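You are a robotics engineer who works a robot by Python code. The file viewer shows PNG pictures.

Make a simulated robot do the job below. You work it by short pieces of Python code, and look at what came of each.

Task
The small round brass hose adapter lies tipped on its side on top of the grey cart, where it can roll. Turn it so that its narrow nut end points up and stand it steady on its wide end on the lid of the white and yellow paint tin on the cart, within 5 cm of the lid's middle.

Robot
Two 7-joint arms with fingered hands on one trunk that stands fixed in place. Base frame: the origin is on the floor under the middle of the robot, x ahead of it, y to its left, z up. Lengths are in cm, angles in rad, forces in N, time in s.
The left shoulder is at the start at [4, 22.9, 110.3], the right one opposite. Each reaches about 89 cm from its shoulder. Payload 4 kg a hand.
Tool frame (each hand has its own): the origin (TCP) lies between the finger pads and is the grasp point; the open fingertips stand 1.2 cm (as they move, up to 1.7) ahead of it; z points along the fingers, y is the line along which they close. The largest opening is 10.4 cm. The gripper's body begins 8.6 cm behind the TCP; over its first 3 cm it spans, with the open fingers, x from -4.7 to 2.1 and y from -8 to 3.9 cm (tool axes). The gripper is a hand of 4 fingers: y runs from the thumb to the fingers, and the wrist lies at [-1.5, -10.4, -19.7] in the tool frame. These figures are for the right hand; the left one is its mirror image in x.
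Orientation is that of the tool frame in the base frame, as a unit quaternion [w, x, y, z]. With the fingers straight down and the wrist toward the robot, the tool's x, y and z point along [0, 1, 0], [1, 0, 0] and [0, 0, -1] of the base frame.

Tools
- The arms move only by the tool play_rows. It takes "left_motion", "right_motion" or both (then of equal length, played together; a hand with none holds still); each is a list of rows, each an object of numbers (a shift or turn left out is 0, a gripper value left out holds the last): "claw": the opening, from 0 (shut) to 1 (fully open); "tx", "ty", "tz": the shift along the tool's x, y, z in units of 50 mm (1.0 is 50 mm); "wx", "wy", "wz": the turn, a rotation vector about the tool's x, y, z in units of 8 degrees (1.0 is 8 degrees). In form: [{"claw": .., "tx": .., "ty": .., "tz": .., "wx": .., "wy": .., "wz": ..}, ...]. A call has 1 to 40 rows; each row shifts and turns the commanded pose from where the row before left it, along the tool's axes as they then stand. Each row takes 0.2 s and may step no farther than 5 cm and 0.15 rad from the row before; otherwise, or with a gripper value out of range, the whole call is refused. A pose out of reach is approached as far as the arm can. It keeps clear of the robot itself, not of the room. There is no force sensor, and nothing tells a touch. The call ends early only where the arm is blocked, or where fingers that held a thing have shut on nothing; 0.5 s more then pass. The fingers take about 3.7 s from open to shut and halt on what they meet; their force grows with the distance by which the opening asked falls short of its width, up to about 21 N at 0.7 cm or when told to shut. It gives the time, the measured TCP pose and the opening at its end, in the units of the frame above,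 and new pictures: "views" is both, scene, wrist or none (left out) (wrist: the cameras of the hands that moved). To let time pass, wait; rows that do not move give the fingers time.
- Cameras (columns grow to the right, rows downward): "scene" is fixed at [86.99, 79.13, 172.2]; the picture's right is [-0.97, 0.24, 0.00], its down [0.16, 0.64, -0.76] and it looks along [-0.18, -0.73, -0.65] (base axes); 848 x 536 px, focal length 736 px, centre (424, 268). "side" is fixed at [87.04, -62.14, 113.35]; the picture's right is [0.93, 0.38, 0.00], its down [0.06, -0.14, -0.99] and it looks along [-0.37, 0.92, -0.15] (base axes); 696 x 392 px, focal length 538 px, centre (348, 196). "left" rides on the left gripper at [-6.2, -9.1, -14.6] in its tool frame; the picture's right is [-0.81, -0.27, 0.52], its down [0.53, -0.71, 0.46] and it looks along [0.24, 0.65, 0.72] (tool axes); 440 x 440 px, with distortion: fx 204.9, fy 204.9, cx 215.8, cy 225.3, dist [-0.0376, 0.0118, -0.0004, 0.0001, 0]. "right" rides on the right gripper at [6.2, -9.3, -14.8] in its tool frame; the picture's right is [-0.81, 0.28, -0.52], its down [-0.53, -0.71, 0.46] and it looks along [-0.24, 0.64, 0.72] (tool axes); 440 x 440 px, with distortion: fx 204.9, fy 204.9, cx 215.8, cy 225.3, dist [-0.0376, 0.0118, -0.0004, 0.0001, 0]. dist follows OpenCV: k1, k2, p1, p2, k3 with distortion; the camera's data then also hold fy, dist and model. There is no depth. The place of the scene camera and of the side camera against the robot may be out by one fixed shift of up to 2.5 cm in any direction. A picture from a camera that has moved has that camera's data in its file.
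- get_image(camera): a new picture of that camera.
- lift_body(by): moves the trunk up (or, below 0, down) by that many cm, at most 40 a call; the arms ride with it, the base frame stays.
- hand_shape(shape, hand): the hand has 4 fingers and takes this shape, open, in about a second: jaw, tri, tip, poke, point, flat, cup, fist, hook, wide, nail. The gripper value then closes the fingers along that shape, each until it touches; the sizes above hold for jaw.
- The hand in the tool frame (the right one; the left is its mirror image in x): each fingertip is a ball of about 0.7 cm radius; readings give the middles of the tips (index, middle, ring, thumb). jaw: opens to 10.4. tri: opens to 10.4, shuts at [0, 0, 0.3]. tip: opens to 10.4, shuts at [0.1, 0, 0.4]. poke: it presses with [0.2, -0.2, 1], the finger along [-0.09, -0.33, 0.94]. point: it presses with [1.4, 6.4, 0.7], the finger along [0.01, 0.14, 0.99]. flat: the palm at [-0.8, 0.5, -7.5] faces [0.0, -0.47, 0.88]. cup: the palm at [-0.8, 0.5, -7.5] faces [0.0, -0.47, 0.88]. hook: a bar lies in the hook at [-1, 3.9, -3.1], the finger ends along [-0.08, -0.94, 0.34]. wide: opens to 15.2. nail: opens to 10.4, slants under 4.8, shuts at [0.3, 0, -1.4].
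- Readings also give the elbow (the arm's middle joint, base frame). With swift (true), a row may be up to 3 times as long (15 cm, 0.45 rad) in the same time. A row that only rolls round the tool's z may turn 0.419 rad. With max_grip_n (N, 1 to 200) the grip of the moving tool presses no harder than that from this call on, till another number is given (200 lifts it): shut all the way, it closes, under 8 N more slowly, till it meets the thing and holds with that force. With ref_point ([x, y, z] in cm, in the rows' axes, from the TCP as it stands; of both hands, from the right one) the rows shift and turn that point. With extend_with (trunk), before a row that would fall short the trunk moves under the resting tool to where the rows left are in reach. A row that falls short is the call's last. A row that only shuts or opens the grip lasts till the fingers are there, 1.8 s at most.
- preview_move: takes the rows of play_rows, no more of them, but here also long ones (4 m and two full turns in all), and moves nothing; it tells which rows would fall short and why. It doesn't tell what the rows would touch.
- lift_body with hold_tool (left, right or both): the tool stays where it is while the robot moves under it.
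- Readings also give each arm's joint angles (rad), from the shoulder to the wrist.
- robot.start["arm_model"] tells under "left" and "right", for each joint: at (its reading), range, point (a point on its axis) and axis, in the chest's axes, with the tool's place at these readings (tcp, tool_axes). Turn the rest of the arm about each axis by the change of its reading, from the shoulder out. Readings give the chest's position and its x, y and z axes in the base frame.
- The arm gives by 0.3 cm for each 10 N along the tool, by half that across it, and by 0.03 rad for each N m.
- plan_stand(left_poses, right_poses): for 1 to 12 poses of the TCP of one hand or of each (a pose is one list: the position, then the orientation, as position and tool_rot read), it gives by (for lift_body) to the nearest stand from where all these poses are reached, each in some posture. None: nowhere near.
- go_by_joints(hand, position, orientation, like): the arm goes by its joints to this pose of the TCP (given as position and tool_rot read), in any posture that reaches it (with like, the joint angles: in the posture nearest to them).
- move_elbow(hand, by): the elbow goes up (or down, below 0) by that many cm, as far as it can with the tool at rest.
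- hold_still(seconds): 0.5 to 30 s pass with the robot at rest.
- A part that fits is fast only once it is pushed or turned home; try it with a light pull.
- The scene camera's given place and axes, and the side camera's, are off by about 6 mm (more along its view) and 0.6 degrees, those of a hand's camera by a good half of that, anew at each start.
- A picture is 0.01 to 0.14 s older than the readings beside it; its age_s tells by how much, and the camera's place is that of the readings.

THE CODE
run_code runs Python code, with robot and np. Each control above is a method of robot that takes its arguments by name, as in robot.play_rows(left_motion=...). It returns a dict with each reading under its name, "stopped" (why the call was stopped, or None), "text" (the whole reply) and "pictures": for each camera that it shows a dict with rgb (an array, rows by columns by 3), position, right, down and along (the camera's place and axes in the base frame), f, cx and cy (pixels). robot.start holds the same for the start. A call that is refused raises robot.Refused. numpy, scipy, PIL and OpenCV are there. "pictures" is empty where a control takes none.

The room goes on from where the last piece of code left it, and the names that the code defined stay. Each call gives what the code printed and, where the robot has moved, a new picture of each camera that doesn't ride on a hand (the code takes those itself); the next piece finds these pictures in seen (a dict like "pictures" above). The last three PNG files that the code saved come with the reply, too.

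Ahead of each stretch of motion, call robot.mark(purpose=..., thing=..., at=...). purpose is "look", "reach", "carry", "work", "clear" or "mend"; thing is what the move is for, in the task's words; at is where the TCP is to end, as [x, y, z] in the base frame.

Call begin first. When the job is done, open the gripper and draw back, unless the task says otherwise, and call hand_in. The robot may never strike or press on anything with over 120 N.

Request:
begin()

```text
The code runs in /workdir/runs/start0.
clock: 0.0
left_position: [60.27, 23.19, 113.55]
left_tool_rot: [-0.001, 0.706, 0.708, 0.0]
left_width: 10.36
left_shape: jaw
left_fingertips: [[-0.59, 5.81, 0.35], [1.05, 5.86, 0.41], [2.72, 5.99, -0.01], [0.01, -5.87, 0.2]]
left_joint angles: [1.71, 0.73, -1.049, 1.616, 1.192, -1.737, 0.754]
left_elbow: [30.95, 43.89, 115.3]
right_position: [58.17, -16.63, 109.23]
right_tool_rot: [0.001, 0.707, 0.707, -0.001]
right_width: 10.39
right_shape: jaw
right_fingertips: [[0.6, 5.83, 0.25], [-1.1, 5.87, 0.39], [-2.74, 5.9, -0.01], [0.0, -5.93, 0.26]]
right_joint angles: [1.606, 0.651, -1.028, 1.777, -2.028, 1.782, -2.203]
right_elbow: [32.72, -41.79, 112.9]
trunk travel left (down, up): [-30.9, 19.8]
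chest position: [1.57, 0.06, 110.35]
chest axes: [[0.9999, 0.0003, -0.0137], [-0.0003, 1.0, 0.0], [0.0137, 0.0, 0.9999]]
at 0 s; pictures: scene, side
```

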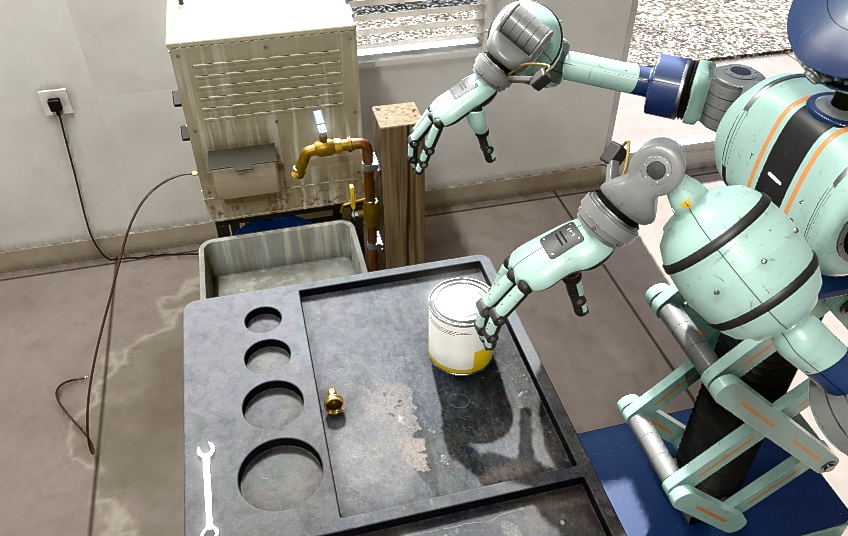

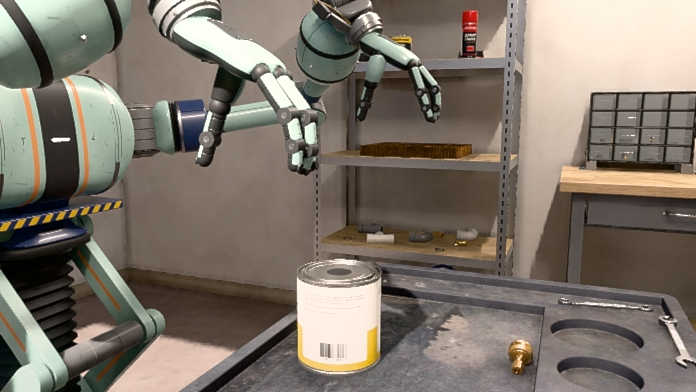

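```python
from PIL import Image
import json
S=robot.start
print(S.keys())
print(json.dumps(S['arm_model'],default=lambda o:np.asarray(o).tolist()))
P={}
for c in ['scene','side','left','right']:
    r=robot.get_image(camera=c)
    P[c]=r['pictures'][c]
    print(c,{k:v for k,v in P[c].items() if k!='rgb'})
def crop(p,x0,y0,x1,y1,s,name):
    im=Image.fromarray(p['rgb'] if isinstance(p,dict) else p).crop((x0,y0,x1,y1)).resize(((x1-x0)*s,(y1-y0)*s),Image.BICUBIC); 
    if name: im.save(name)
    return im
a=crop(P['scene'],304,372,364,432,10,None); b=crop(P['side'],490,327,550,387,10,None)
im=Image.new('RGB',(1200,600)); im.paste(a,(0,0)); im.paste(b,(600,0)); im.save('a.png')
im=Image.new('RGB',(1760,880)); im.paste(crop(P['left'],0,0,440,440,2,None),(0,0)); im.paste(crop(P['right'],0,0,440,440,2,None),(880,0)); im.save('b.png')
```

```text
dict_keys(['stopped', 'text', 'clock', 'left_position', 'left_tool_rot', 'left_width', 'left_shape', 'left_fingertips', 'left_joint angles', 'left_elbow', 'right_position', 'right_tool_rot', 'right_width', 'right_shape', 'right_fingertips', 'right_joint angles', 'right_elbow', 'trunk travel left (down, up)', 'chest position', 'chest axes', 'pictures', 'arm_model'])
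{"left": {"at": [1.71077, 0.7292, -1.04877, 1.6167, 1.19276, -1.73678, 0.75485], "range": [[-1.15192, 2.96706], [-0.40143, 2.56563], [-2.56563, 2.56563], [0.03491, 2.51327], [-2.86234, 2.86234], [-2.00713, 2.00713], [-3.00197, 3.00197]], "point": [[2.49, 15.79, 0.07], [2.49, 22.89, 0.07], [10.1, 29.78, 1.25], [29.38, 43.88, 5.77], [36.33, 38.99, 12.01], [46.2, 24.48, 24.35], [49.63, 24.49, 20.05]], "axis": [[0.0, -1.0, 0.0], [-0.1531, 0.0, 0.9882], [-0.7369, -0.6663, -0.1142], [0.461, -0.3718, -0.8058], [-0.4601, 0.6763, -0.5753], [-0.5351, -0.7283, -0.4281], [-0.6228, -0.0024, 0.7824]], "slides": [false, false, false, false, false, false, false], "tcp": [57.17, 23.03, 4.9], "tool_axes": [[-0.0014, 1.0, 0.002], [0.9996, 0.0013, 0.0265], [0.0265, 0.002, -0.9996]]}, "right": {"at": [1.60623, 0.65101, -1.02817, 1.77605, -2.02877, 1.78198, -2.20191], "range": [[-1.15192, 2.96706], [-0.40143, 2.56563], [-2.56563, 2.56563], [0.03491, 2.51327], [-2.86234, 2.86234], [-2.00713, 2.00713], [-3.00197, 3.00197]], "point": [[2.49, -15.79, 0.07], [2.49, -22.89, 0.07], [10.7, -29.15, 0.47], [31.36, -41.69, 3.06], [37.27, -35.1, 8.78], [44.15, -18.14, 19.98], [47.58, -18.15, 15.68]], "axis": [[0.0, -1.0, 0.0], [0.0491, 0.0, -0.9988], [0.7946, -0.6059, 0.0391], [-0.3546, -0.4108, 0.84], [0.3206, 0.7904, 0.5219], [-0.6311, 0.5892, -0.5046], [0.6235, -0.0018, -0.7819]], "slides": [false, false, false, false, false, false, false], "tcp": [55.13, -16.68, 0.55], "tool_axes": [[0.0003, 1.0, -0.002], [0.9996, -0.0002, 0.0274], [0.0274, -0.002, -0.9996]]}}
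scene {'position': array([ 86.99,  79.13, 172.2 ]), 'right': array([-0.97  ,  0.2431,  0.    ]), 'down': array([ 0.1592,  0.6351, -0.7558]), 'along': array([-0.1837, -0.7332, -0.6548]), 'f': 736.3, 'cx': 424.0, 'cy': 268.0, 'age_s': 0.089}
side {'position': array([ 87.04, -62.14, 113.35]), 'right': array([0.9267, 0.3758, 0.    ]), 'down': array([ 0.0579, -0.1427, -0.9881]), 'along': array([-0.3713,  0.9157, -0.1539]), 'f': 538.5, 'cx': 348.0, 'cy': 196.0, 'age_s': 0.102}
left {'position': array([ 51.25,  16.88, 128.14]), 'right': array([-0.2745, -0.8102, -0.5179]), 'down': array([-0.715 ,  0.5321, -0.4536]), 'along': array([ 0.643 ,  0.2457, -0.7254]), 'f': 204.9, 'cx': 215.8, 'cy': 225.3, 'fy': 204.9, 'dist': array([-0.0376,  0.0118, -0.0004,  0.0001,  0.    ]), 'model': 'radial', 'age_s': 0.075}
right {'position': array([ 48.87, -10.46, 124.  ]), 'right': array([ 0.2757, -0.8087,  0.5197]), 'down': array([-0.7126, -0.5348, -0.454 ]), 'along': array([ 0.645 , -0.2451, -0.7237]), 'f': 204.9, 'cx': 215.8, 'cy': 225.3, 'fy': 204.9, 'dist': array([-0.0376,  0.0118, -0.0004,  0.0001,  0.    ]), 'model': 'radial', 'age_s': 0.099}
at 0 s; pictures: a.png, b.png
```

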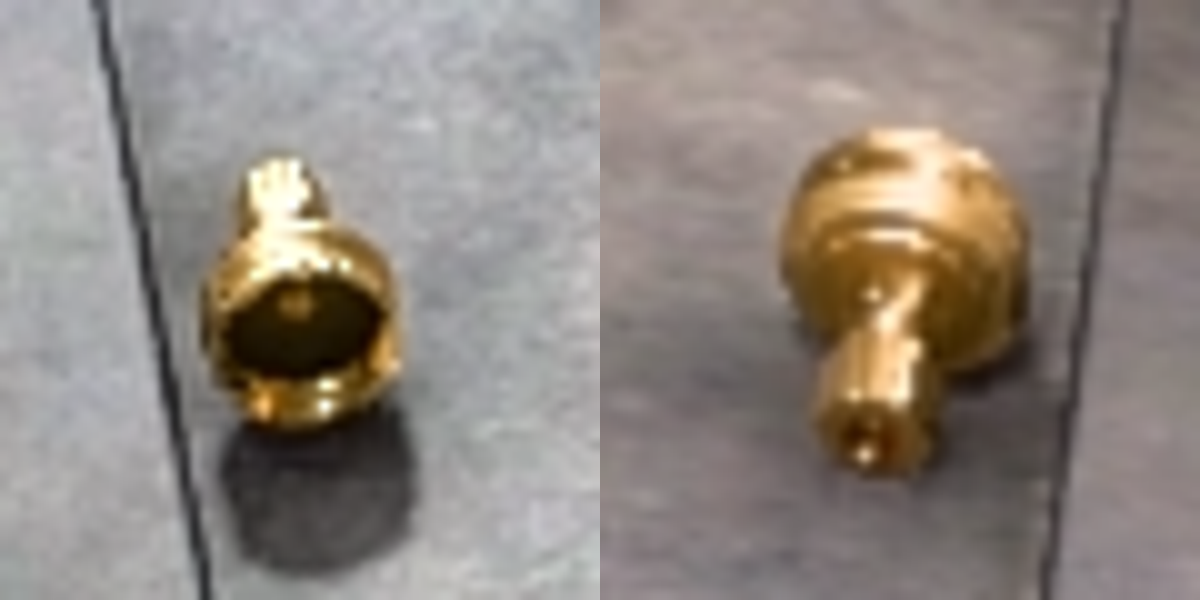

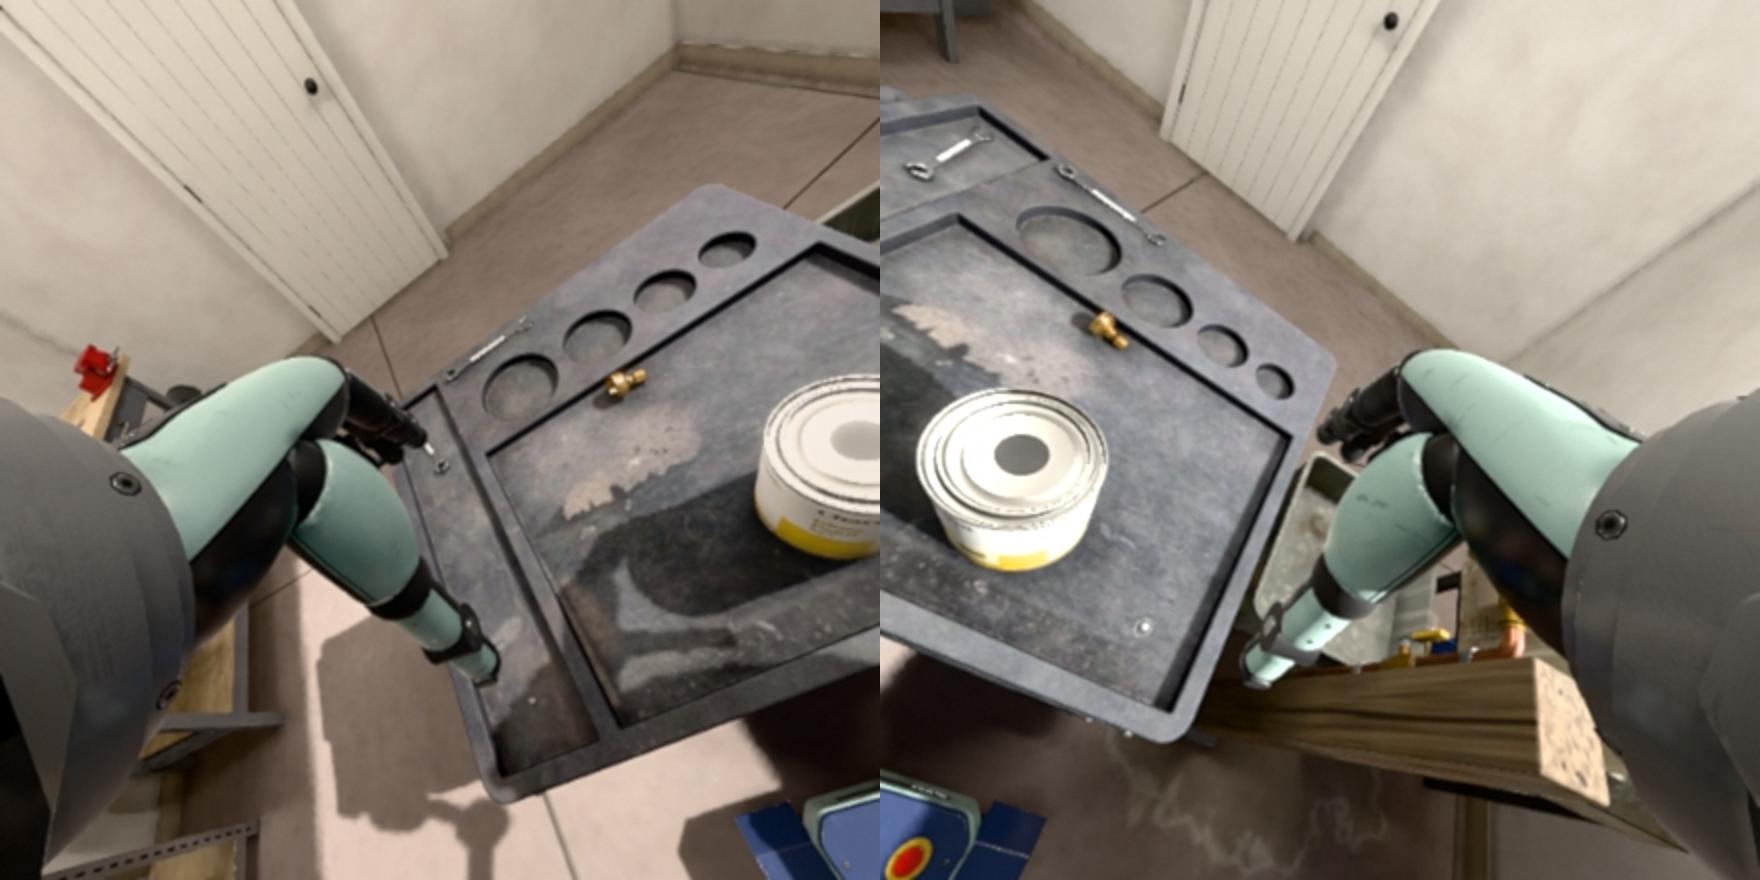

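```python
import cv2
from scipy.spatial.transform import Rotation as Rot
from scipy.optimize import least_squares
def avg(c,n=6):
    ps=[robot.get_image(camera=c)['pictures'][c] for i in range(n)]
    p=dict(ps[0]); p['rgb']=np.mean([q['rgb'].astype(float) for q in ps],0).round().astype(np.uint8); return p
for c in P: P[c]=avg(c)
def Kmat(p): return np.array([[p['f'],0,p['cx']],[0,p.get('fy',p['f']),p['cy']],[0,0,1]])
def Rc(p): return np.array([p['right'],p['down'],p['along']])
def ray(p,uv):
    d=p.get('dist',np.zeros(5))
    n=cv2.undistortPoints(np.array([[uv]],float),Kmat(p),np.array(d,float))[0,0]
    v=Rc(p).T@np.array([n[0],n[1],1]); return np.array(p['position']),v/np.linalg.norm(v)
def proj(p,X):
    X=np.atleast_2d(np.array(X,float)); Y=(X-p['position'])@Rc(p).T
    uv,_=cv2.projectPoints(Y,np.zeros(3),np.zeros(3),Kmat(p),np.array(p.get('dist',np.zeros(5)),float)); return uv[:,0]
def tri(obs):
    A=np.zeros((3,3));b=np.zeros(3)
    for p,uv in obs:
        o,v=ray(p,uv);M=np.eye(3)-np.outer(v,v);A+=M;b+=M@o
    X=np.linalg.solve(A,b)
    return X,[np.round(proj(p,X)[0]-uv,1) for p,uv in obs]
def onz(p,uv,z):
    o,v=ray(p,uv);return o+v*(z-o[2])/v[2]
def sheet(items,name):
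    ims=[crop(*it,None) for it in items]
    im=Image.new('RGB',(sum(i.width for i in ims),max(i.height for i in ims)));x=0
    for i in ims: im.paste(i,(x,0));x+=i.width
    im.save(name)
sheet([(P['left'],292,172,332,212,15),(P['right'],95,145,135,185,15)],'a.png')
sheet([(P['scene'],314,382,354,422,15),(P['side'],500,337,540,377,15)],'b.png')
sheet([(P['scene'],415,265,515,385,5),(P['side'],285,250,395,385,5),(P['right'],10,180,130,300,5)],'c.png')
```

```text
at 0 s; pictures: a.png, b.png, c.png
```

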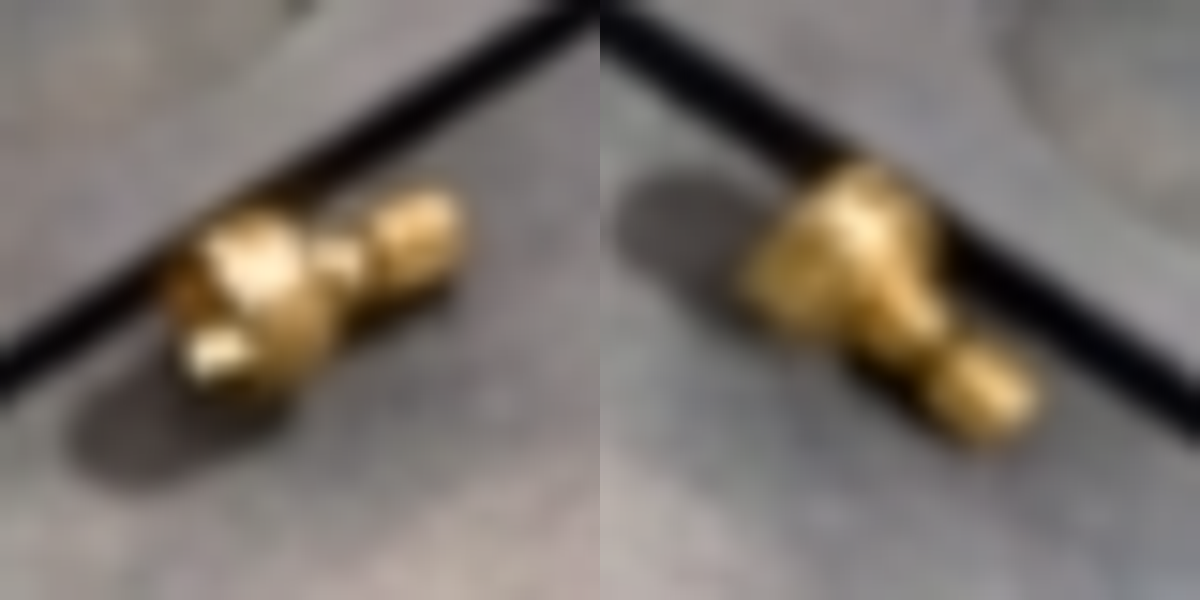

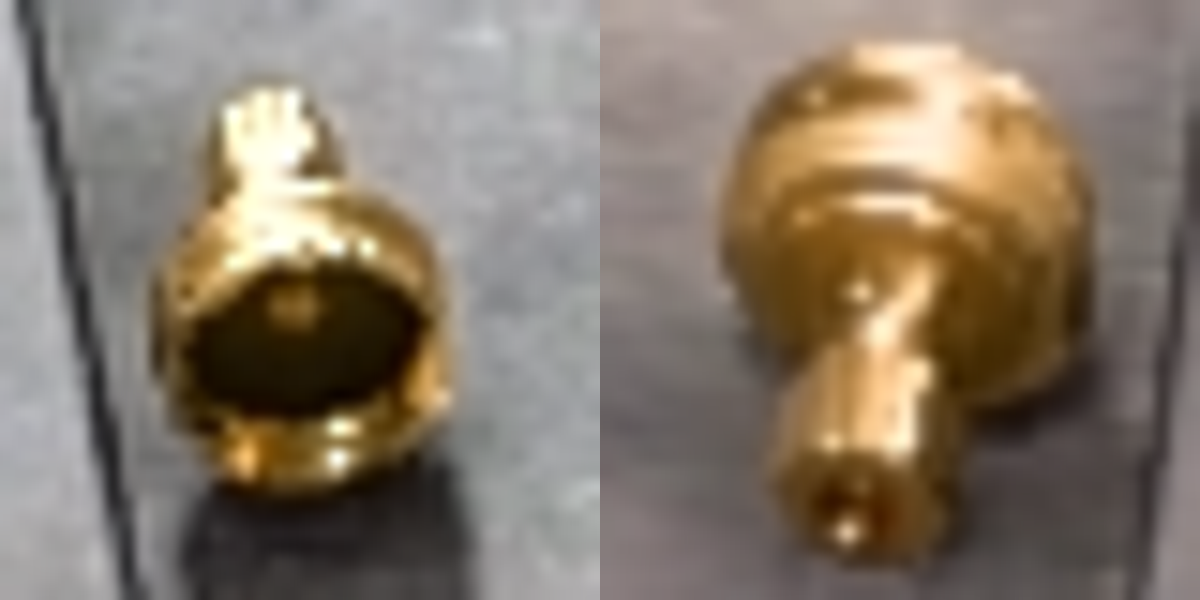

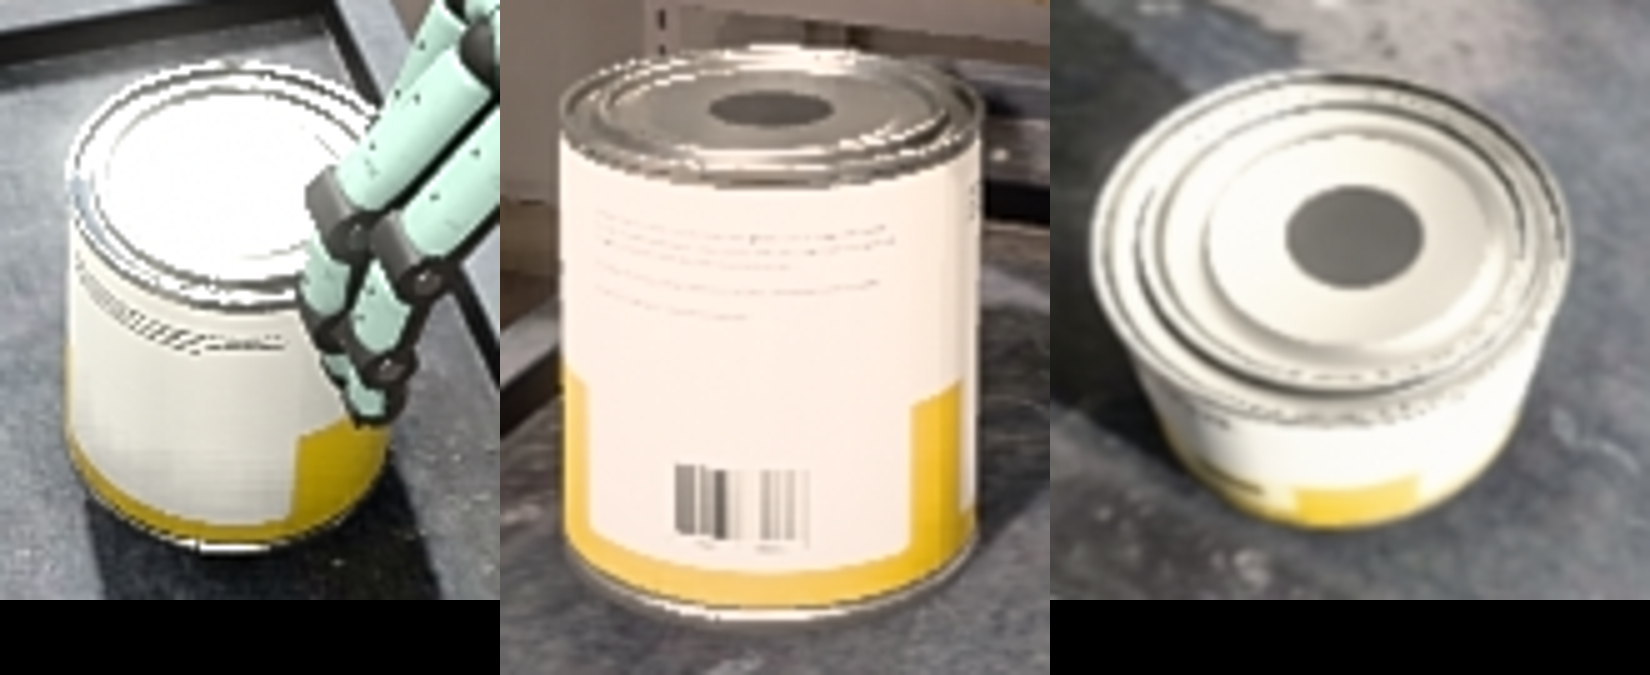

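```python
L,R_,SC,SD=P['left'],P['right'],P['scene'],P['side']
nut=dict(left=(292+418/15,172+235/15),right=(95+385/15,145+392/15),scene=(314+275/15,382+155/15),side=(500+268/15,337+462/15))
wide=dict(left=(292+245/15,172+300/15),right=(95+240/15,145+255/15),scene=(314+303/15,382+340/15),side=(500+308/15,337+225/15))
lid=dict(left=(428,220),right=(10+305/5,180+237/5),scene=(415+232/5,265+185/5),side=(285+272/5,250+108/5))
for n,d in [('nut',nut),('wide',wide),('lid',lid)]:
    for cs in [('left','right'),('scene','side'),('left','right','scene','side')]:
        X,e=tri([(P[c],d[c]) for c in cs]);print(n,cs,X.round(2),e)
crop(SC,170,240,620,536,3,'a.png');crop(SD,270,240,696,392,4,'b.png')
sheet([(L,190,80,440,410,3),(R_,0,40,240,380,3)],'c.png')
```

```text
nut ('left', 'right') [83.59  3.22 82.17] [array([-0.2, -0.5]), array([-0.4,  0.4])]
nut ('scene', 'side') [82.93  3.62 82.15] [array([-0.6,  0.1]), array([-0.7, -0.2])]
nut ('left', 'right', 'scene', 'side') [83.15  3.34 82.35] [array([0.3, 0.4]), array([-1.8,  0.6]), array([-2.3, -1.8]), array([ 1. , -0.4])]
wide ('left', 'right') [83.93  6.07 82.69] [array([-0.2, -0.4]), array([-0.4,  0.3])]
wide ('scene', 'side') [83.01  6.69 82.9 ] [array([-0.3,  0.1]), array([-0.3, -0.1])]
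wide ('left', 'right', 'scene', 'side') [83.27  6.23 83.08] [array([0.5, 0.7]), array([-2.4,  0.2]), array([-2.6, -2.7]), array([1.6, 0.4])]
lid ('left', 'right') [61.62 -0.96 92.3 ] [array([0.5, 0.6]), array([ 0.5, -0.5])]
lid ('scene', 'side') [60.94 -0.39 92.98] [array([ 0.6, -0.6]), array([1. , 0.5])]
lid ('left', 'right', 'scene', 'side') [61.19 -0.77 92.95] [array([3.1, 1.3]), array([-2.9, -1.2]), array([-1.6, -1.7]), array([1.7, 1.8])]
at 0 s; pictures: a.png, b.png, c.png
```

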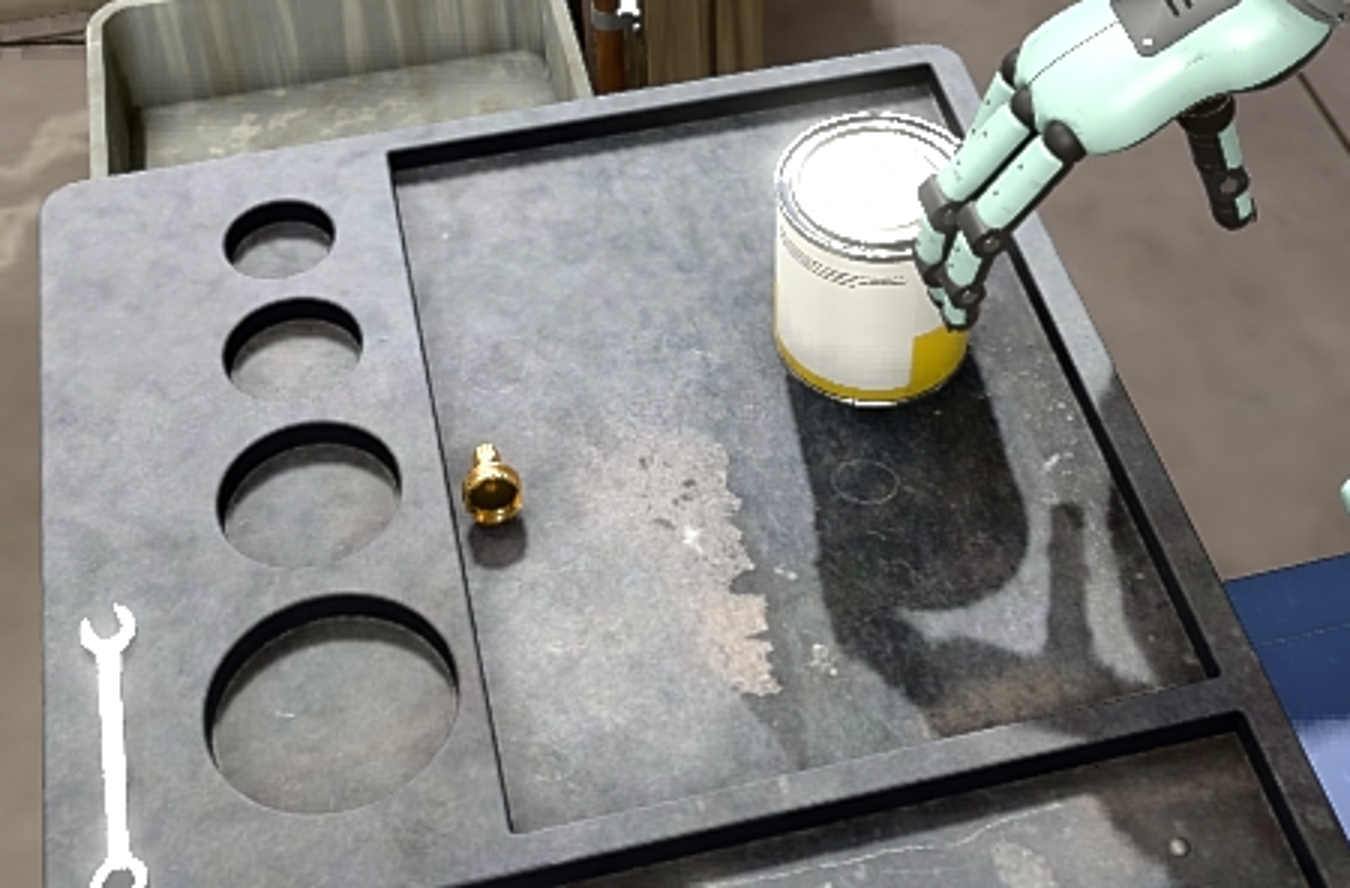

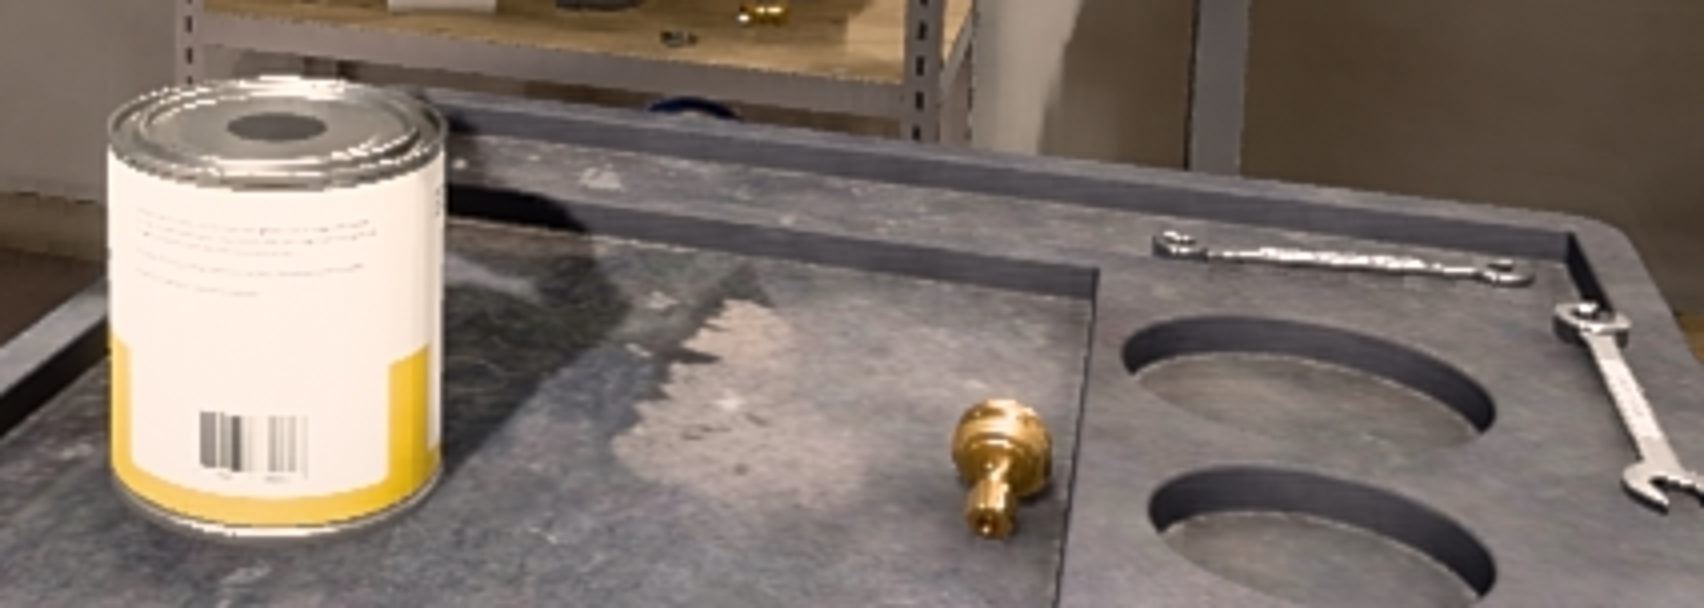

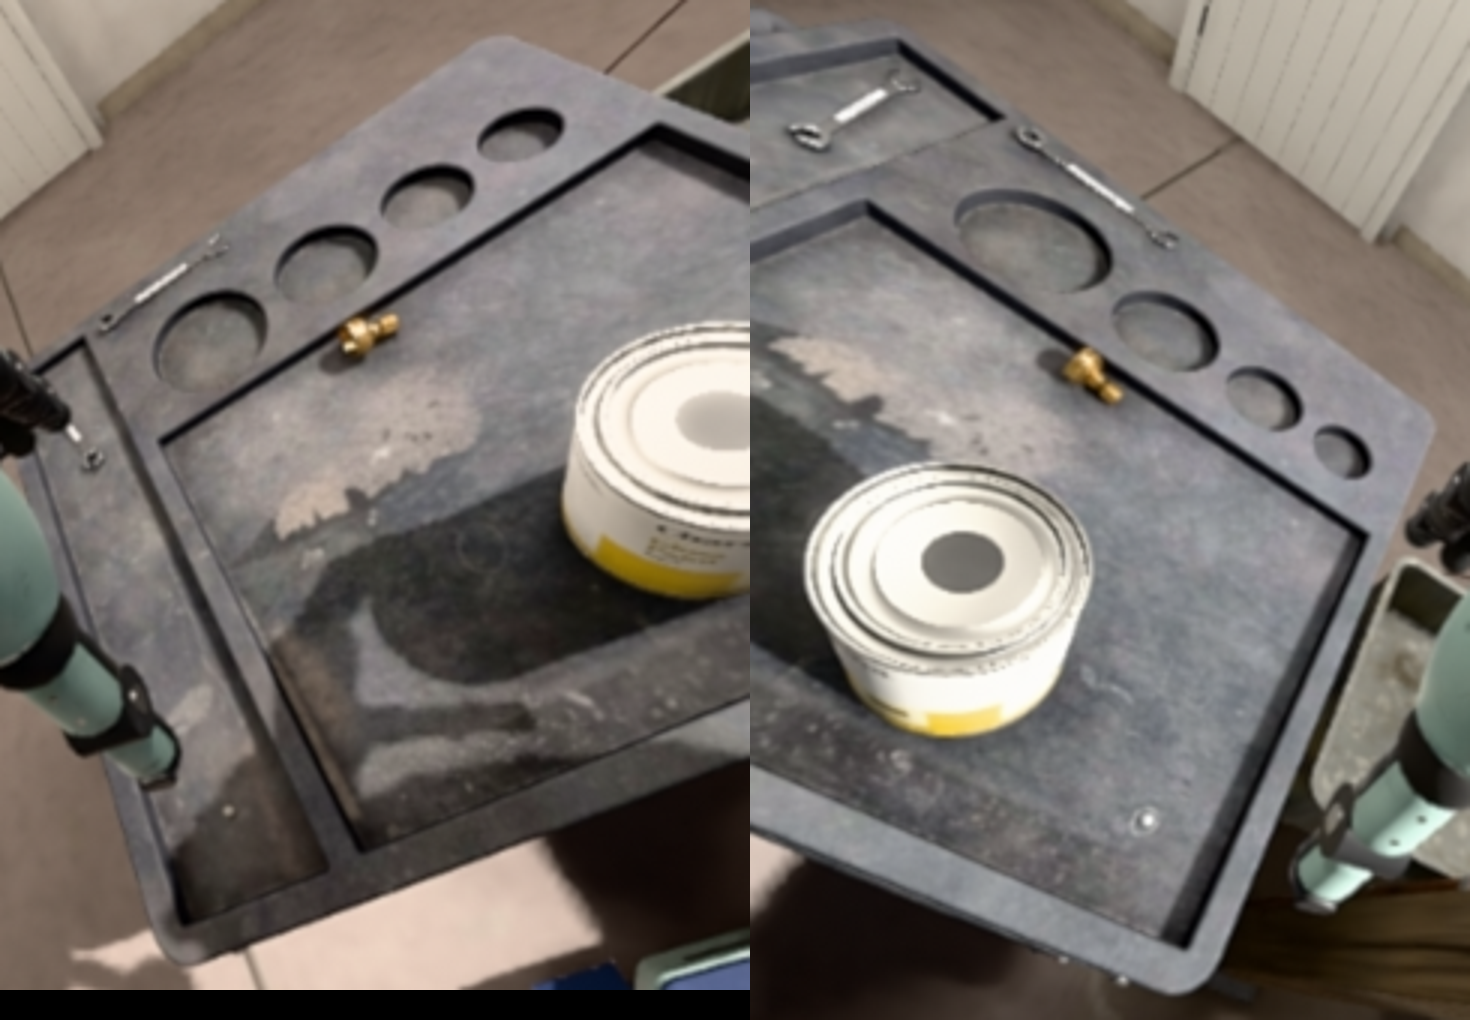

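```python
from PIL import ImageDraw
F={
'A':dict(scene=(170+387/3,240+152/3),left=(190+658/3,80+122/3),right=((1369-750)/3,40+535/3)),
'B':dict(scene=(170+511/3,240+833/3),side=(270+1099/4,240+268/4),left=(190+159/3,80+442/3),right=((866-750)/3,40+200/3)),
'C':dict(scene=(170+932/3,240+63/3),right=((1188-750)/3,40+950/3)),
'D':dict(scene=(170+1221/3,240+677/3),left=(190+360/3,80+853/3)),
'E':dict(scene=(170+1241/3,240+710/3),left=(190+329/3,80+868/3)),
'F':dict(side=(270+1572/4,240+232/4),right=((898-750)/3,40+38/3)),
'spot':dict(scene=(170+692/3,240+537/3),left=(190+381/3,80+453/3),right=((945-750)/3,40+420/3)),
}
def tiles(items,name,h=12,s=10,cols=6):
    n=len(items);W=2*h*s
    im=Image.new('RGB',(W*min(cols,n),W*((n+cols-1)//cols)))
    for i,(p,uv,lab) in enumerate(items):
        x0=int(round(uv[0]))-h;y0=int(round(uv[1]))-h
        t=crop(p,x0,y0,x0+2*h,y0+2*h,s,None);d=ImageDraw.Draw(t)
        u=(uv[0]-x0)*s;v=(uv[1]-y0)*s
        d.ellipse([u-3,v-3,u+3,v+3],outline='red');d.text((2,2),f'{lab} {x0},{y0}',fill='yellow')
        im.paste(t,((i%cols)*W,(i//cols)*W))
    im.save(name)
tiles([(P[c],uv,k+c) for k,d in F.items() for c,uv in d.items()],'a.png')
def RQ(q): return Rot.from_quat([q[1],q[2],q[3],q[0]]).as_matrix()
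def QR(R): q=Rot.from_matrix(R).as_quat(); return [float(q[3]),float(q[0]),float(q[1]),float(q[2])]
it=[]
for c in ['scene','side']:
  for h in ['left','right']:
    Rm=RQ(S[h+'_tool_rot'])
    for i in (0,2,3):
        X=np.array(S[h+'_position'])+Rm@np.array(S[h+'_fingertips'][i])
        it.append((P[c],proj(P[c],X)[0],c+h+str(i)))
tiles(it,'b.png',h=16,s=8)
```

```text
at 0 s; pictures: a.png, b.png
```

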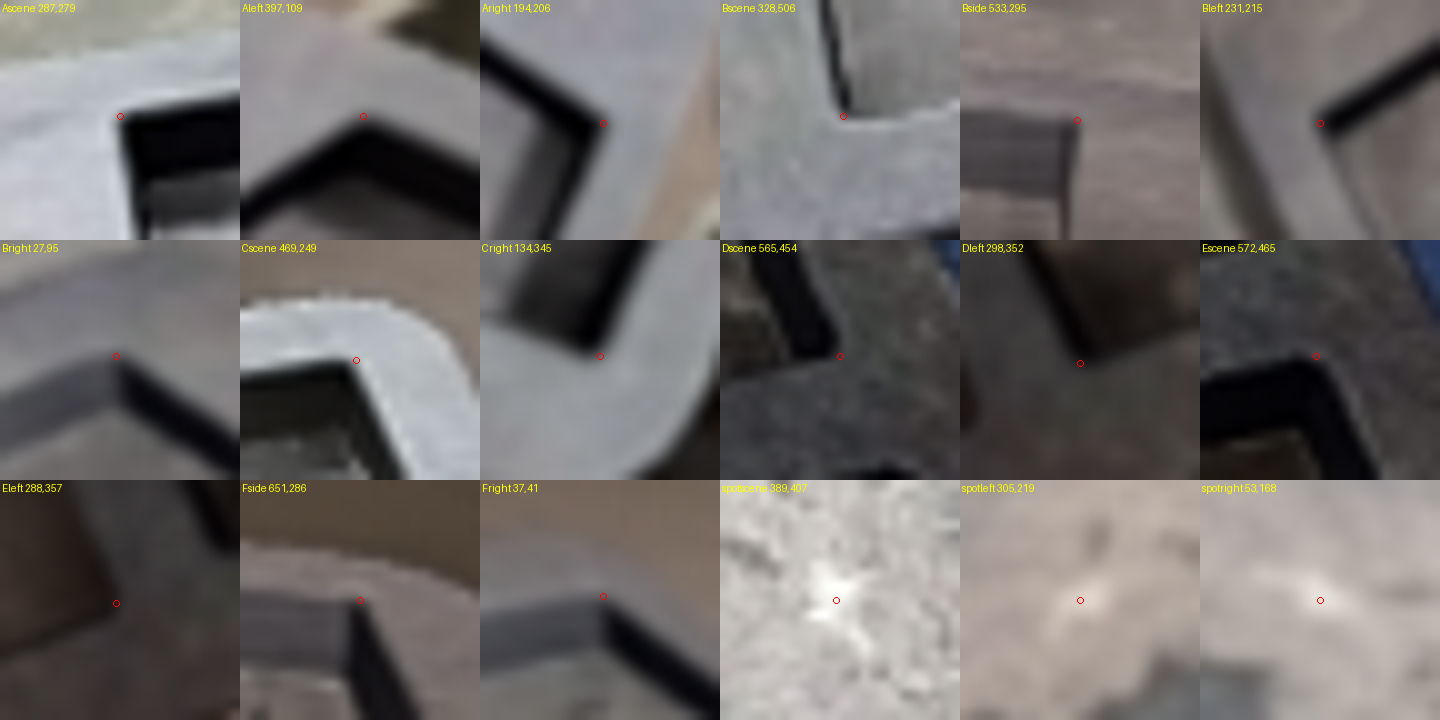

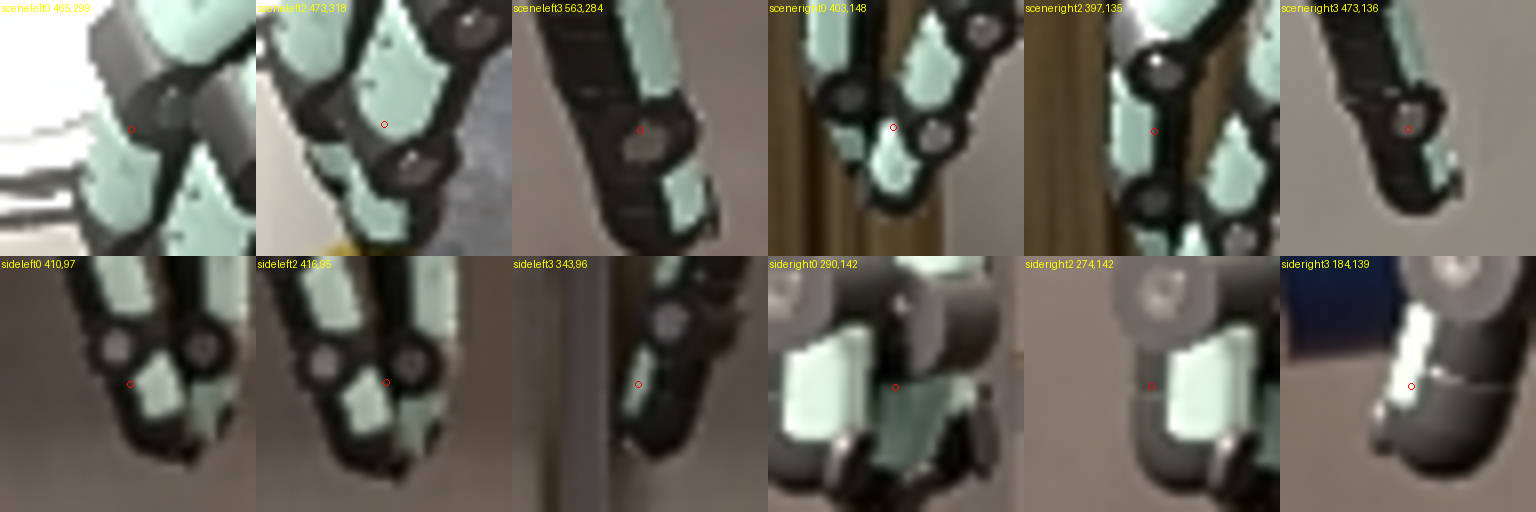

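```python
def tipX(st,h,i): return np.array(st[h+'_position'])+RQ(st[h+'_tool_rot'])@np.array(st[h+'_fingertips'][i])
it=[]
for h in ['left','right']:
    for i in (0,2,3): it.append((P[h],proj(P[h],tipX(S,h,i))[0],h+str(i)))
tiles(it,'a.png',h=24,s=8,cols=3)
known=[('scene',tipX(S,'left',3),(581.5,310.3)),('scene',tipX(S,'right',3),(489.75,158.5)),('scene',tipX(S,'right',0),(419,170.5)),('scene',tipX(S,'left',2),(490.4,344.5)),
('side',tipX(S,'left',3),(361.5,117.5)),('side',tipX(S,'right',3),(204.9,160)),('side',tipX(S,'left',0),(429.6,118.1)),('side',tipX(S,'right',2),(294.5,165))]
F['lid']=dict(left=(190+716/3,80+420/3),right=lid['right'],side=lid['side'])
F['nut']=nut
def corr(p,x):
    q=dict(p);Rm=Rot.from_rotvec(x[3:]).as_matrix()@Rc(p)
    q['position']=np.array(p['position'])+Rc(p).T@x[:3];q['right'],q['down'],q['along']=Rm;return q
cams=['scene','side','left','right'];names=list(F)
X0=np.array([tri([(P[c],uv) for c,uv in F[k].items()])[0] for k in names])
def res(x):
    Q={c:corr(P[c],x[6*i:6*i+6]) for i,c in enumerate(cams)};X=x[24:].reshape(-1,3);r=[]
    for k,Xi in zip(names,X):
        for c,uv in F[k].items(): r+=list((proj(Q[c],Xi)[0]-uv)/(0.8 if k=='nut' else 0.4))
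    for c,Xi,uv in known: r+=list((proj(Q[c],Xi)[0]-uv)/1.0)
    for i,c in enumerate(cams):
        r+=list(x[6*i:6*i+3]/(1.2 if i<2 else .25))+list(x[6*i+3:6*i+6]/(0.008 if i<2 else .005))
    zs=[X[names.index(k)][2] for k in 'ABCDEF'];r+=list((np.array(zs)-np.mean(zs))/0.05)
    return np.array(r)
sol=least_squares(res,np.r_[np.zeros(24),X0.ravel()]);print(sol.cost,len(sol.fun))
CX={c:sol.x[6*i:6*i+6] for i,c in enumerate(cams)};Q={c:corr(P[c],CX[c]) for c in cams}
for c in cams: print(c,(Q[c]['position']-P[c]['position']).round(2),CX[c][3:].round(4))
for k,Xi in zip(names,sol.x[24:].reshape(-1,3)): print(k,Xi.round(2))
print(tri([(Q[c],wide[c]) for c in cams]))
```

```text
22.887836162140452 96
scene [-0.52 -1.54  0.05] [-0.0002  0.0021 -0.0022]
side [-0.18 -0.18  0.36] [-0.004   0.0025  0.0023]
left [-0.67 -0.44  0.61] [-0.004  -0.0006 -0.0012]
right [-0.2   0.29  0.42] [ 0.0064 -0.0009  0.0014]
A [ 84.84 -21.04  83.78]
B [84.83 24.49 83.76]
C [ 51.27 -20.93  83.78]
D [51.38 24.66 83.76]
E [51.25 26.63 83.8 ]
F [102.78  36.58  83.78]
spot [73.37  9.63 82.27]
lid [60.75 -1.12 93.83]
nut [82.67  2.83 83.18]
(array([82.76797541,  5.72567971, 83.95142281]), [array([-0.3, -0.5]), array([0.2, 0. ]), array([-0.1,  0.3]), array([-0.1,  0.1])])
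at 0 s; pictures: a.png
```

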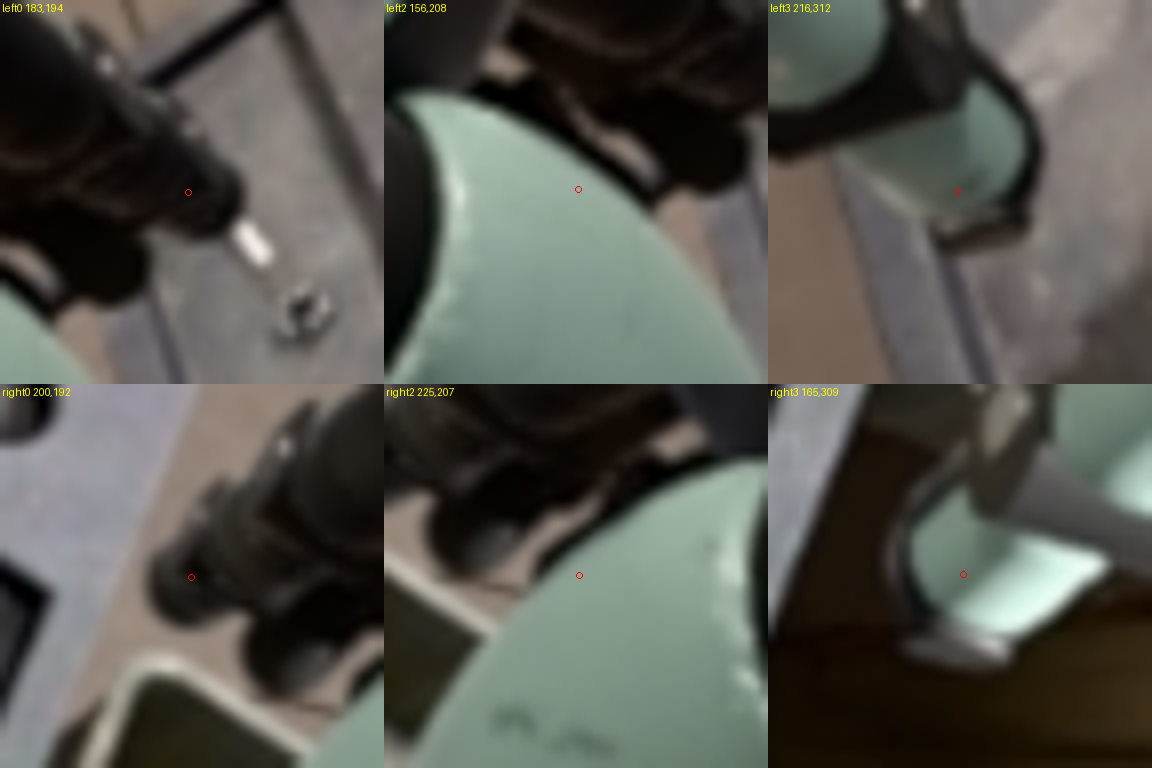

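```python
known2=known+[('left',tipX(S,'left',0),(183+196/8,194+191/8)),('right',tipX(S,'right',0),(200+194/8,192+(580-384)/8)),
 ('left',tipX(S,'left',3),(216+(966-768)/8,312+160/8)),('right',tipX(S,'right',3),(165+(960-768)/8,309+(565-384)/8))]
def res(x):
    Q={c:corr(P[c],x[6*i:6*i+6]) for i,c in enumerate(cams)};X=x[24:].reshape(-1,3);r=[]
    for k,Xi in zip(names,X):
        for c,uv in F[k].items(): r+=list((proj(Q[c],Xi)[0]-uv)/(0.8 if k=='nut' else 0.5))
    for j,(c,Xi,uv) in enumerate(known2): r+=list((proj(Q[c],Xi)[0]-uv)/(1.0 if j in(8,9) else 1.5))
    for i,c in enumerate(cams):
        r+=list(x[6*i:6*i+3]/(1.2 if i<2 else .2))+list(x[6*i+3:6*i+6]/(0.008 if i<2 else .005))
    zs=[X[names.index(k)][2] for k in 'ABCDEF'];r+=list((np.array(zs)-np.mean(zs))/0.05)
    return np.array(r)
sol=least_squares(res,np.r_[np.zeros(24),X0.ravel()]);print(sol.cost,len(sol.fun));print(sol.fun.round(1))
CX={c:sol.x[6*i:6*i+6] for i,c in enumerate(cams)};Q={c:corr(P[c],CX[c]) for c in cams}
for c in cams: print(c,(Q[c]['position']-P[c]['position']).round(2),CX[c][3:].round(4))
FX=dict(zip(names,sol.x[24:].reshape(-1,3)))
for k in FX: print(k,FX[k].round(2))
Wc=tri([(Q[c],wide[c]) for c in cams])[0];print(Wc)
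def unit(v): v=np.array(v,float);return v/np.linalg.norm(v)
def circ(c,a,r,n=48):
    e1=unit(np.cross(a,[1,0.01,0.02]));e2=np.cross(a,e1);t=np.linspace(0,2*np.pi,n)
    return c+r*(np.outer(np.cos(t),e1)+np.outer(np.sin(t),e2))
def overlay(ps,base,a,prof,name,h=18,s=12,extra=[]):
    ims=[]
    for p in ps:
        uv=proj(p,base+2*a)[0];hh=h if np.isscalar(h) else h[len(ims)];ss=s if np.isscalar(s) else s[len(ims)]
        x0=int(uv[0])-hh;y0=int(uv[1])-hh
        t=crop(p,x0,y0,x0+2*hh,y0+2*hh,ss,None);t0=t.copy();d=ImageDraw.Draw(t)
        for (sv,r),col in zip(prof,['red','lime','cyan','blue','magenta','white','red','lime']):
            d.line([tuple(q) for q in (proj(p,circ(base+sv*a,a,r))-[x0,y0])*ss],fill=col)
        for X,r in extra:
            d.line([tuple(q) for q in (proj(p,circ(X,unit(X-p['position']),r))-[x0,y0])*ss],fill='yellow')
        ims.append((t0,t))
    H=max(i[0].height for i in ims);im=Image.new('RGB',(sum(i[0].width for i in ims),2*H));x=0
    for t0,t in ims: im.paste(t0,(x,0));im.paste(t,(x,H));x+=t.width
    im.save(name)
a0=unit(FX['nut']-Wc);b0=Wc-0.7*a0;print(a0,b0)
prof=[(0,1.45),(1.3,1.45),(1.6,1.0),(2.4,.45),(3.0,.7),(4.3,.7)]
overlay([Q[c] for c in cams],b0,a0,prof,'a.png')
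```

```text
26.777275628164304 104
[ 0.7  0.2 -0.6  0.2  1.6  0.   0.1 -0.2 -0.6  0.3 -1.6 -1.6 -0.3  0.3
 -0.7 -0.2 -0.5  0.3 -0.  -0.4 -0.4  0.1 -0.3  0.6  0.6  0.1  0.2 -0.1
 -0.3  0.4 -0.1  0.1  0.5 -0.1 -0.2 -0.2  1.7  0.3 -0.7 -1.2  1.4  0.8
 -0.4 -0.2  0.8  0.6 -0.3  0.6 -0.5 -0.4  0.1 -0.5  0.5 -0.6  0.4 -0.4
  0.3 -0.3 -0.1 -1.1 -0.4 -0.1 -0.6 -0.5 -0.8 -0.8 -0.6  1.1 -0.2  0.4
 -1.1 -0.5  0.9 -0.1  0.1 -1.   0.7  0.2  0.4 -0.4 -0.1 -0.3 -0.3 -0.2
  0.3  0.6 -0.7  0.  -3.8 -0.7 -1.2  0.2 -0.  -0.8 -1.7  0.9  0.3  0.1
 -0.  -0.3  0.  -0.2  0.3  0.1]
scene [-0.49 -1.33  0.37] [ 0.0014  0.0031 -0.0029]
side [-0.02 -0.29  0.45] [-0.002   0.0028  0.0045]
left [-0.45 -0.07  0.61] [-0.0034 -0.006   0.0008]
right [-0.1   0.17  0.32] [0.0045 0.0013 0.0003]
A [ 85.02 -21.05  83.68]
B [85.   24.61 83.67]
C [ 51.39 -20.91  83.68]
D [51.47 24.81 83.67]
E [51.33 26.77 83.7 ]
F [103.03  36.81  83.69]
spot [73.51  9.71 82.14]
lid [60.89 -1.08 93.69]
nut [82.85  2.89 83.08]
[82.93832257  5.8011056  83.84050302]
[-0.02890554 -0.96678369 -0.25395622] [82.95855645  6.47785418 84.01827237]
at 0 s; pictures: a.png
```

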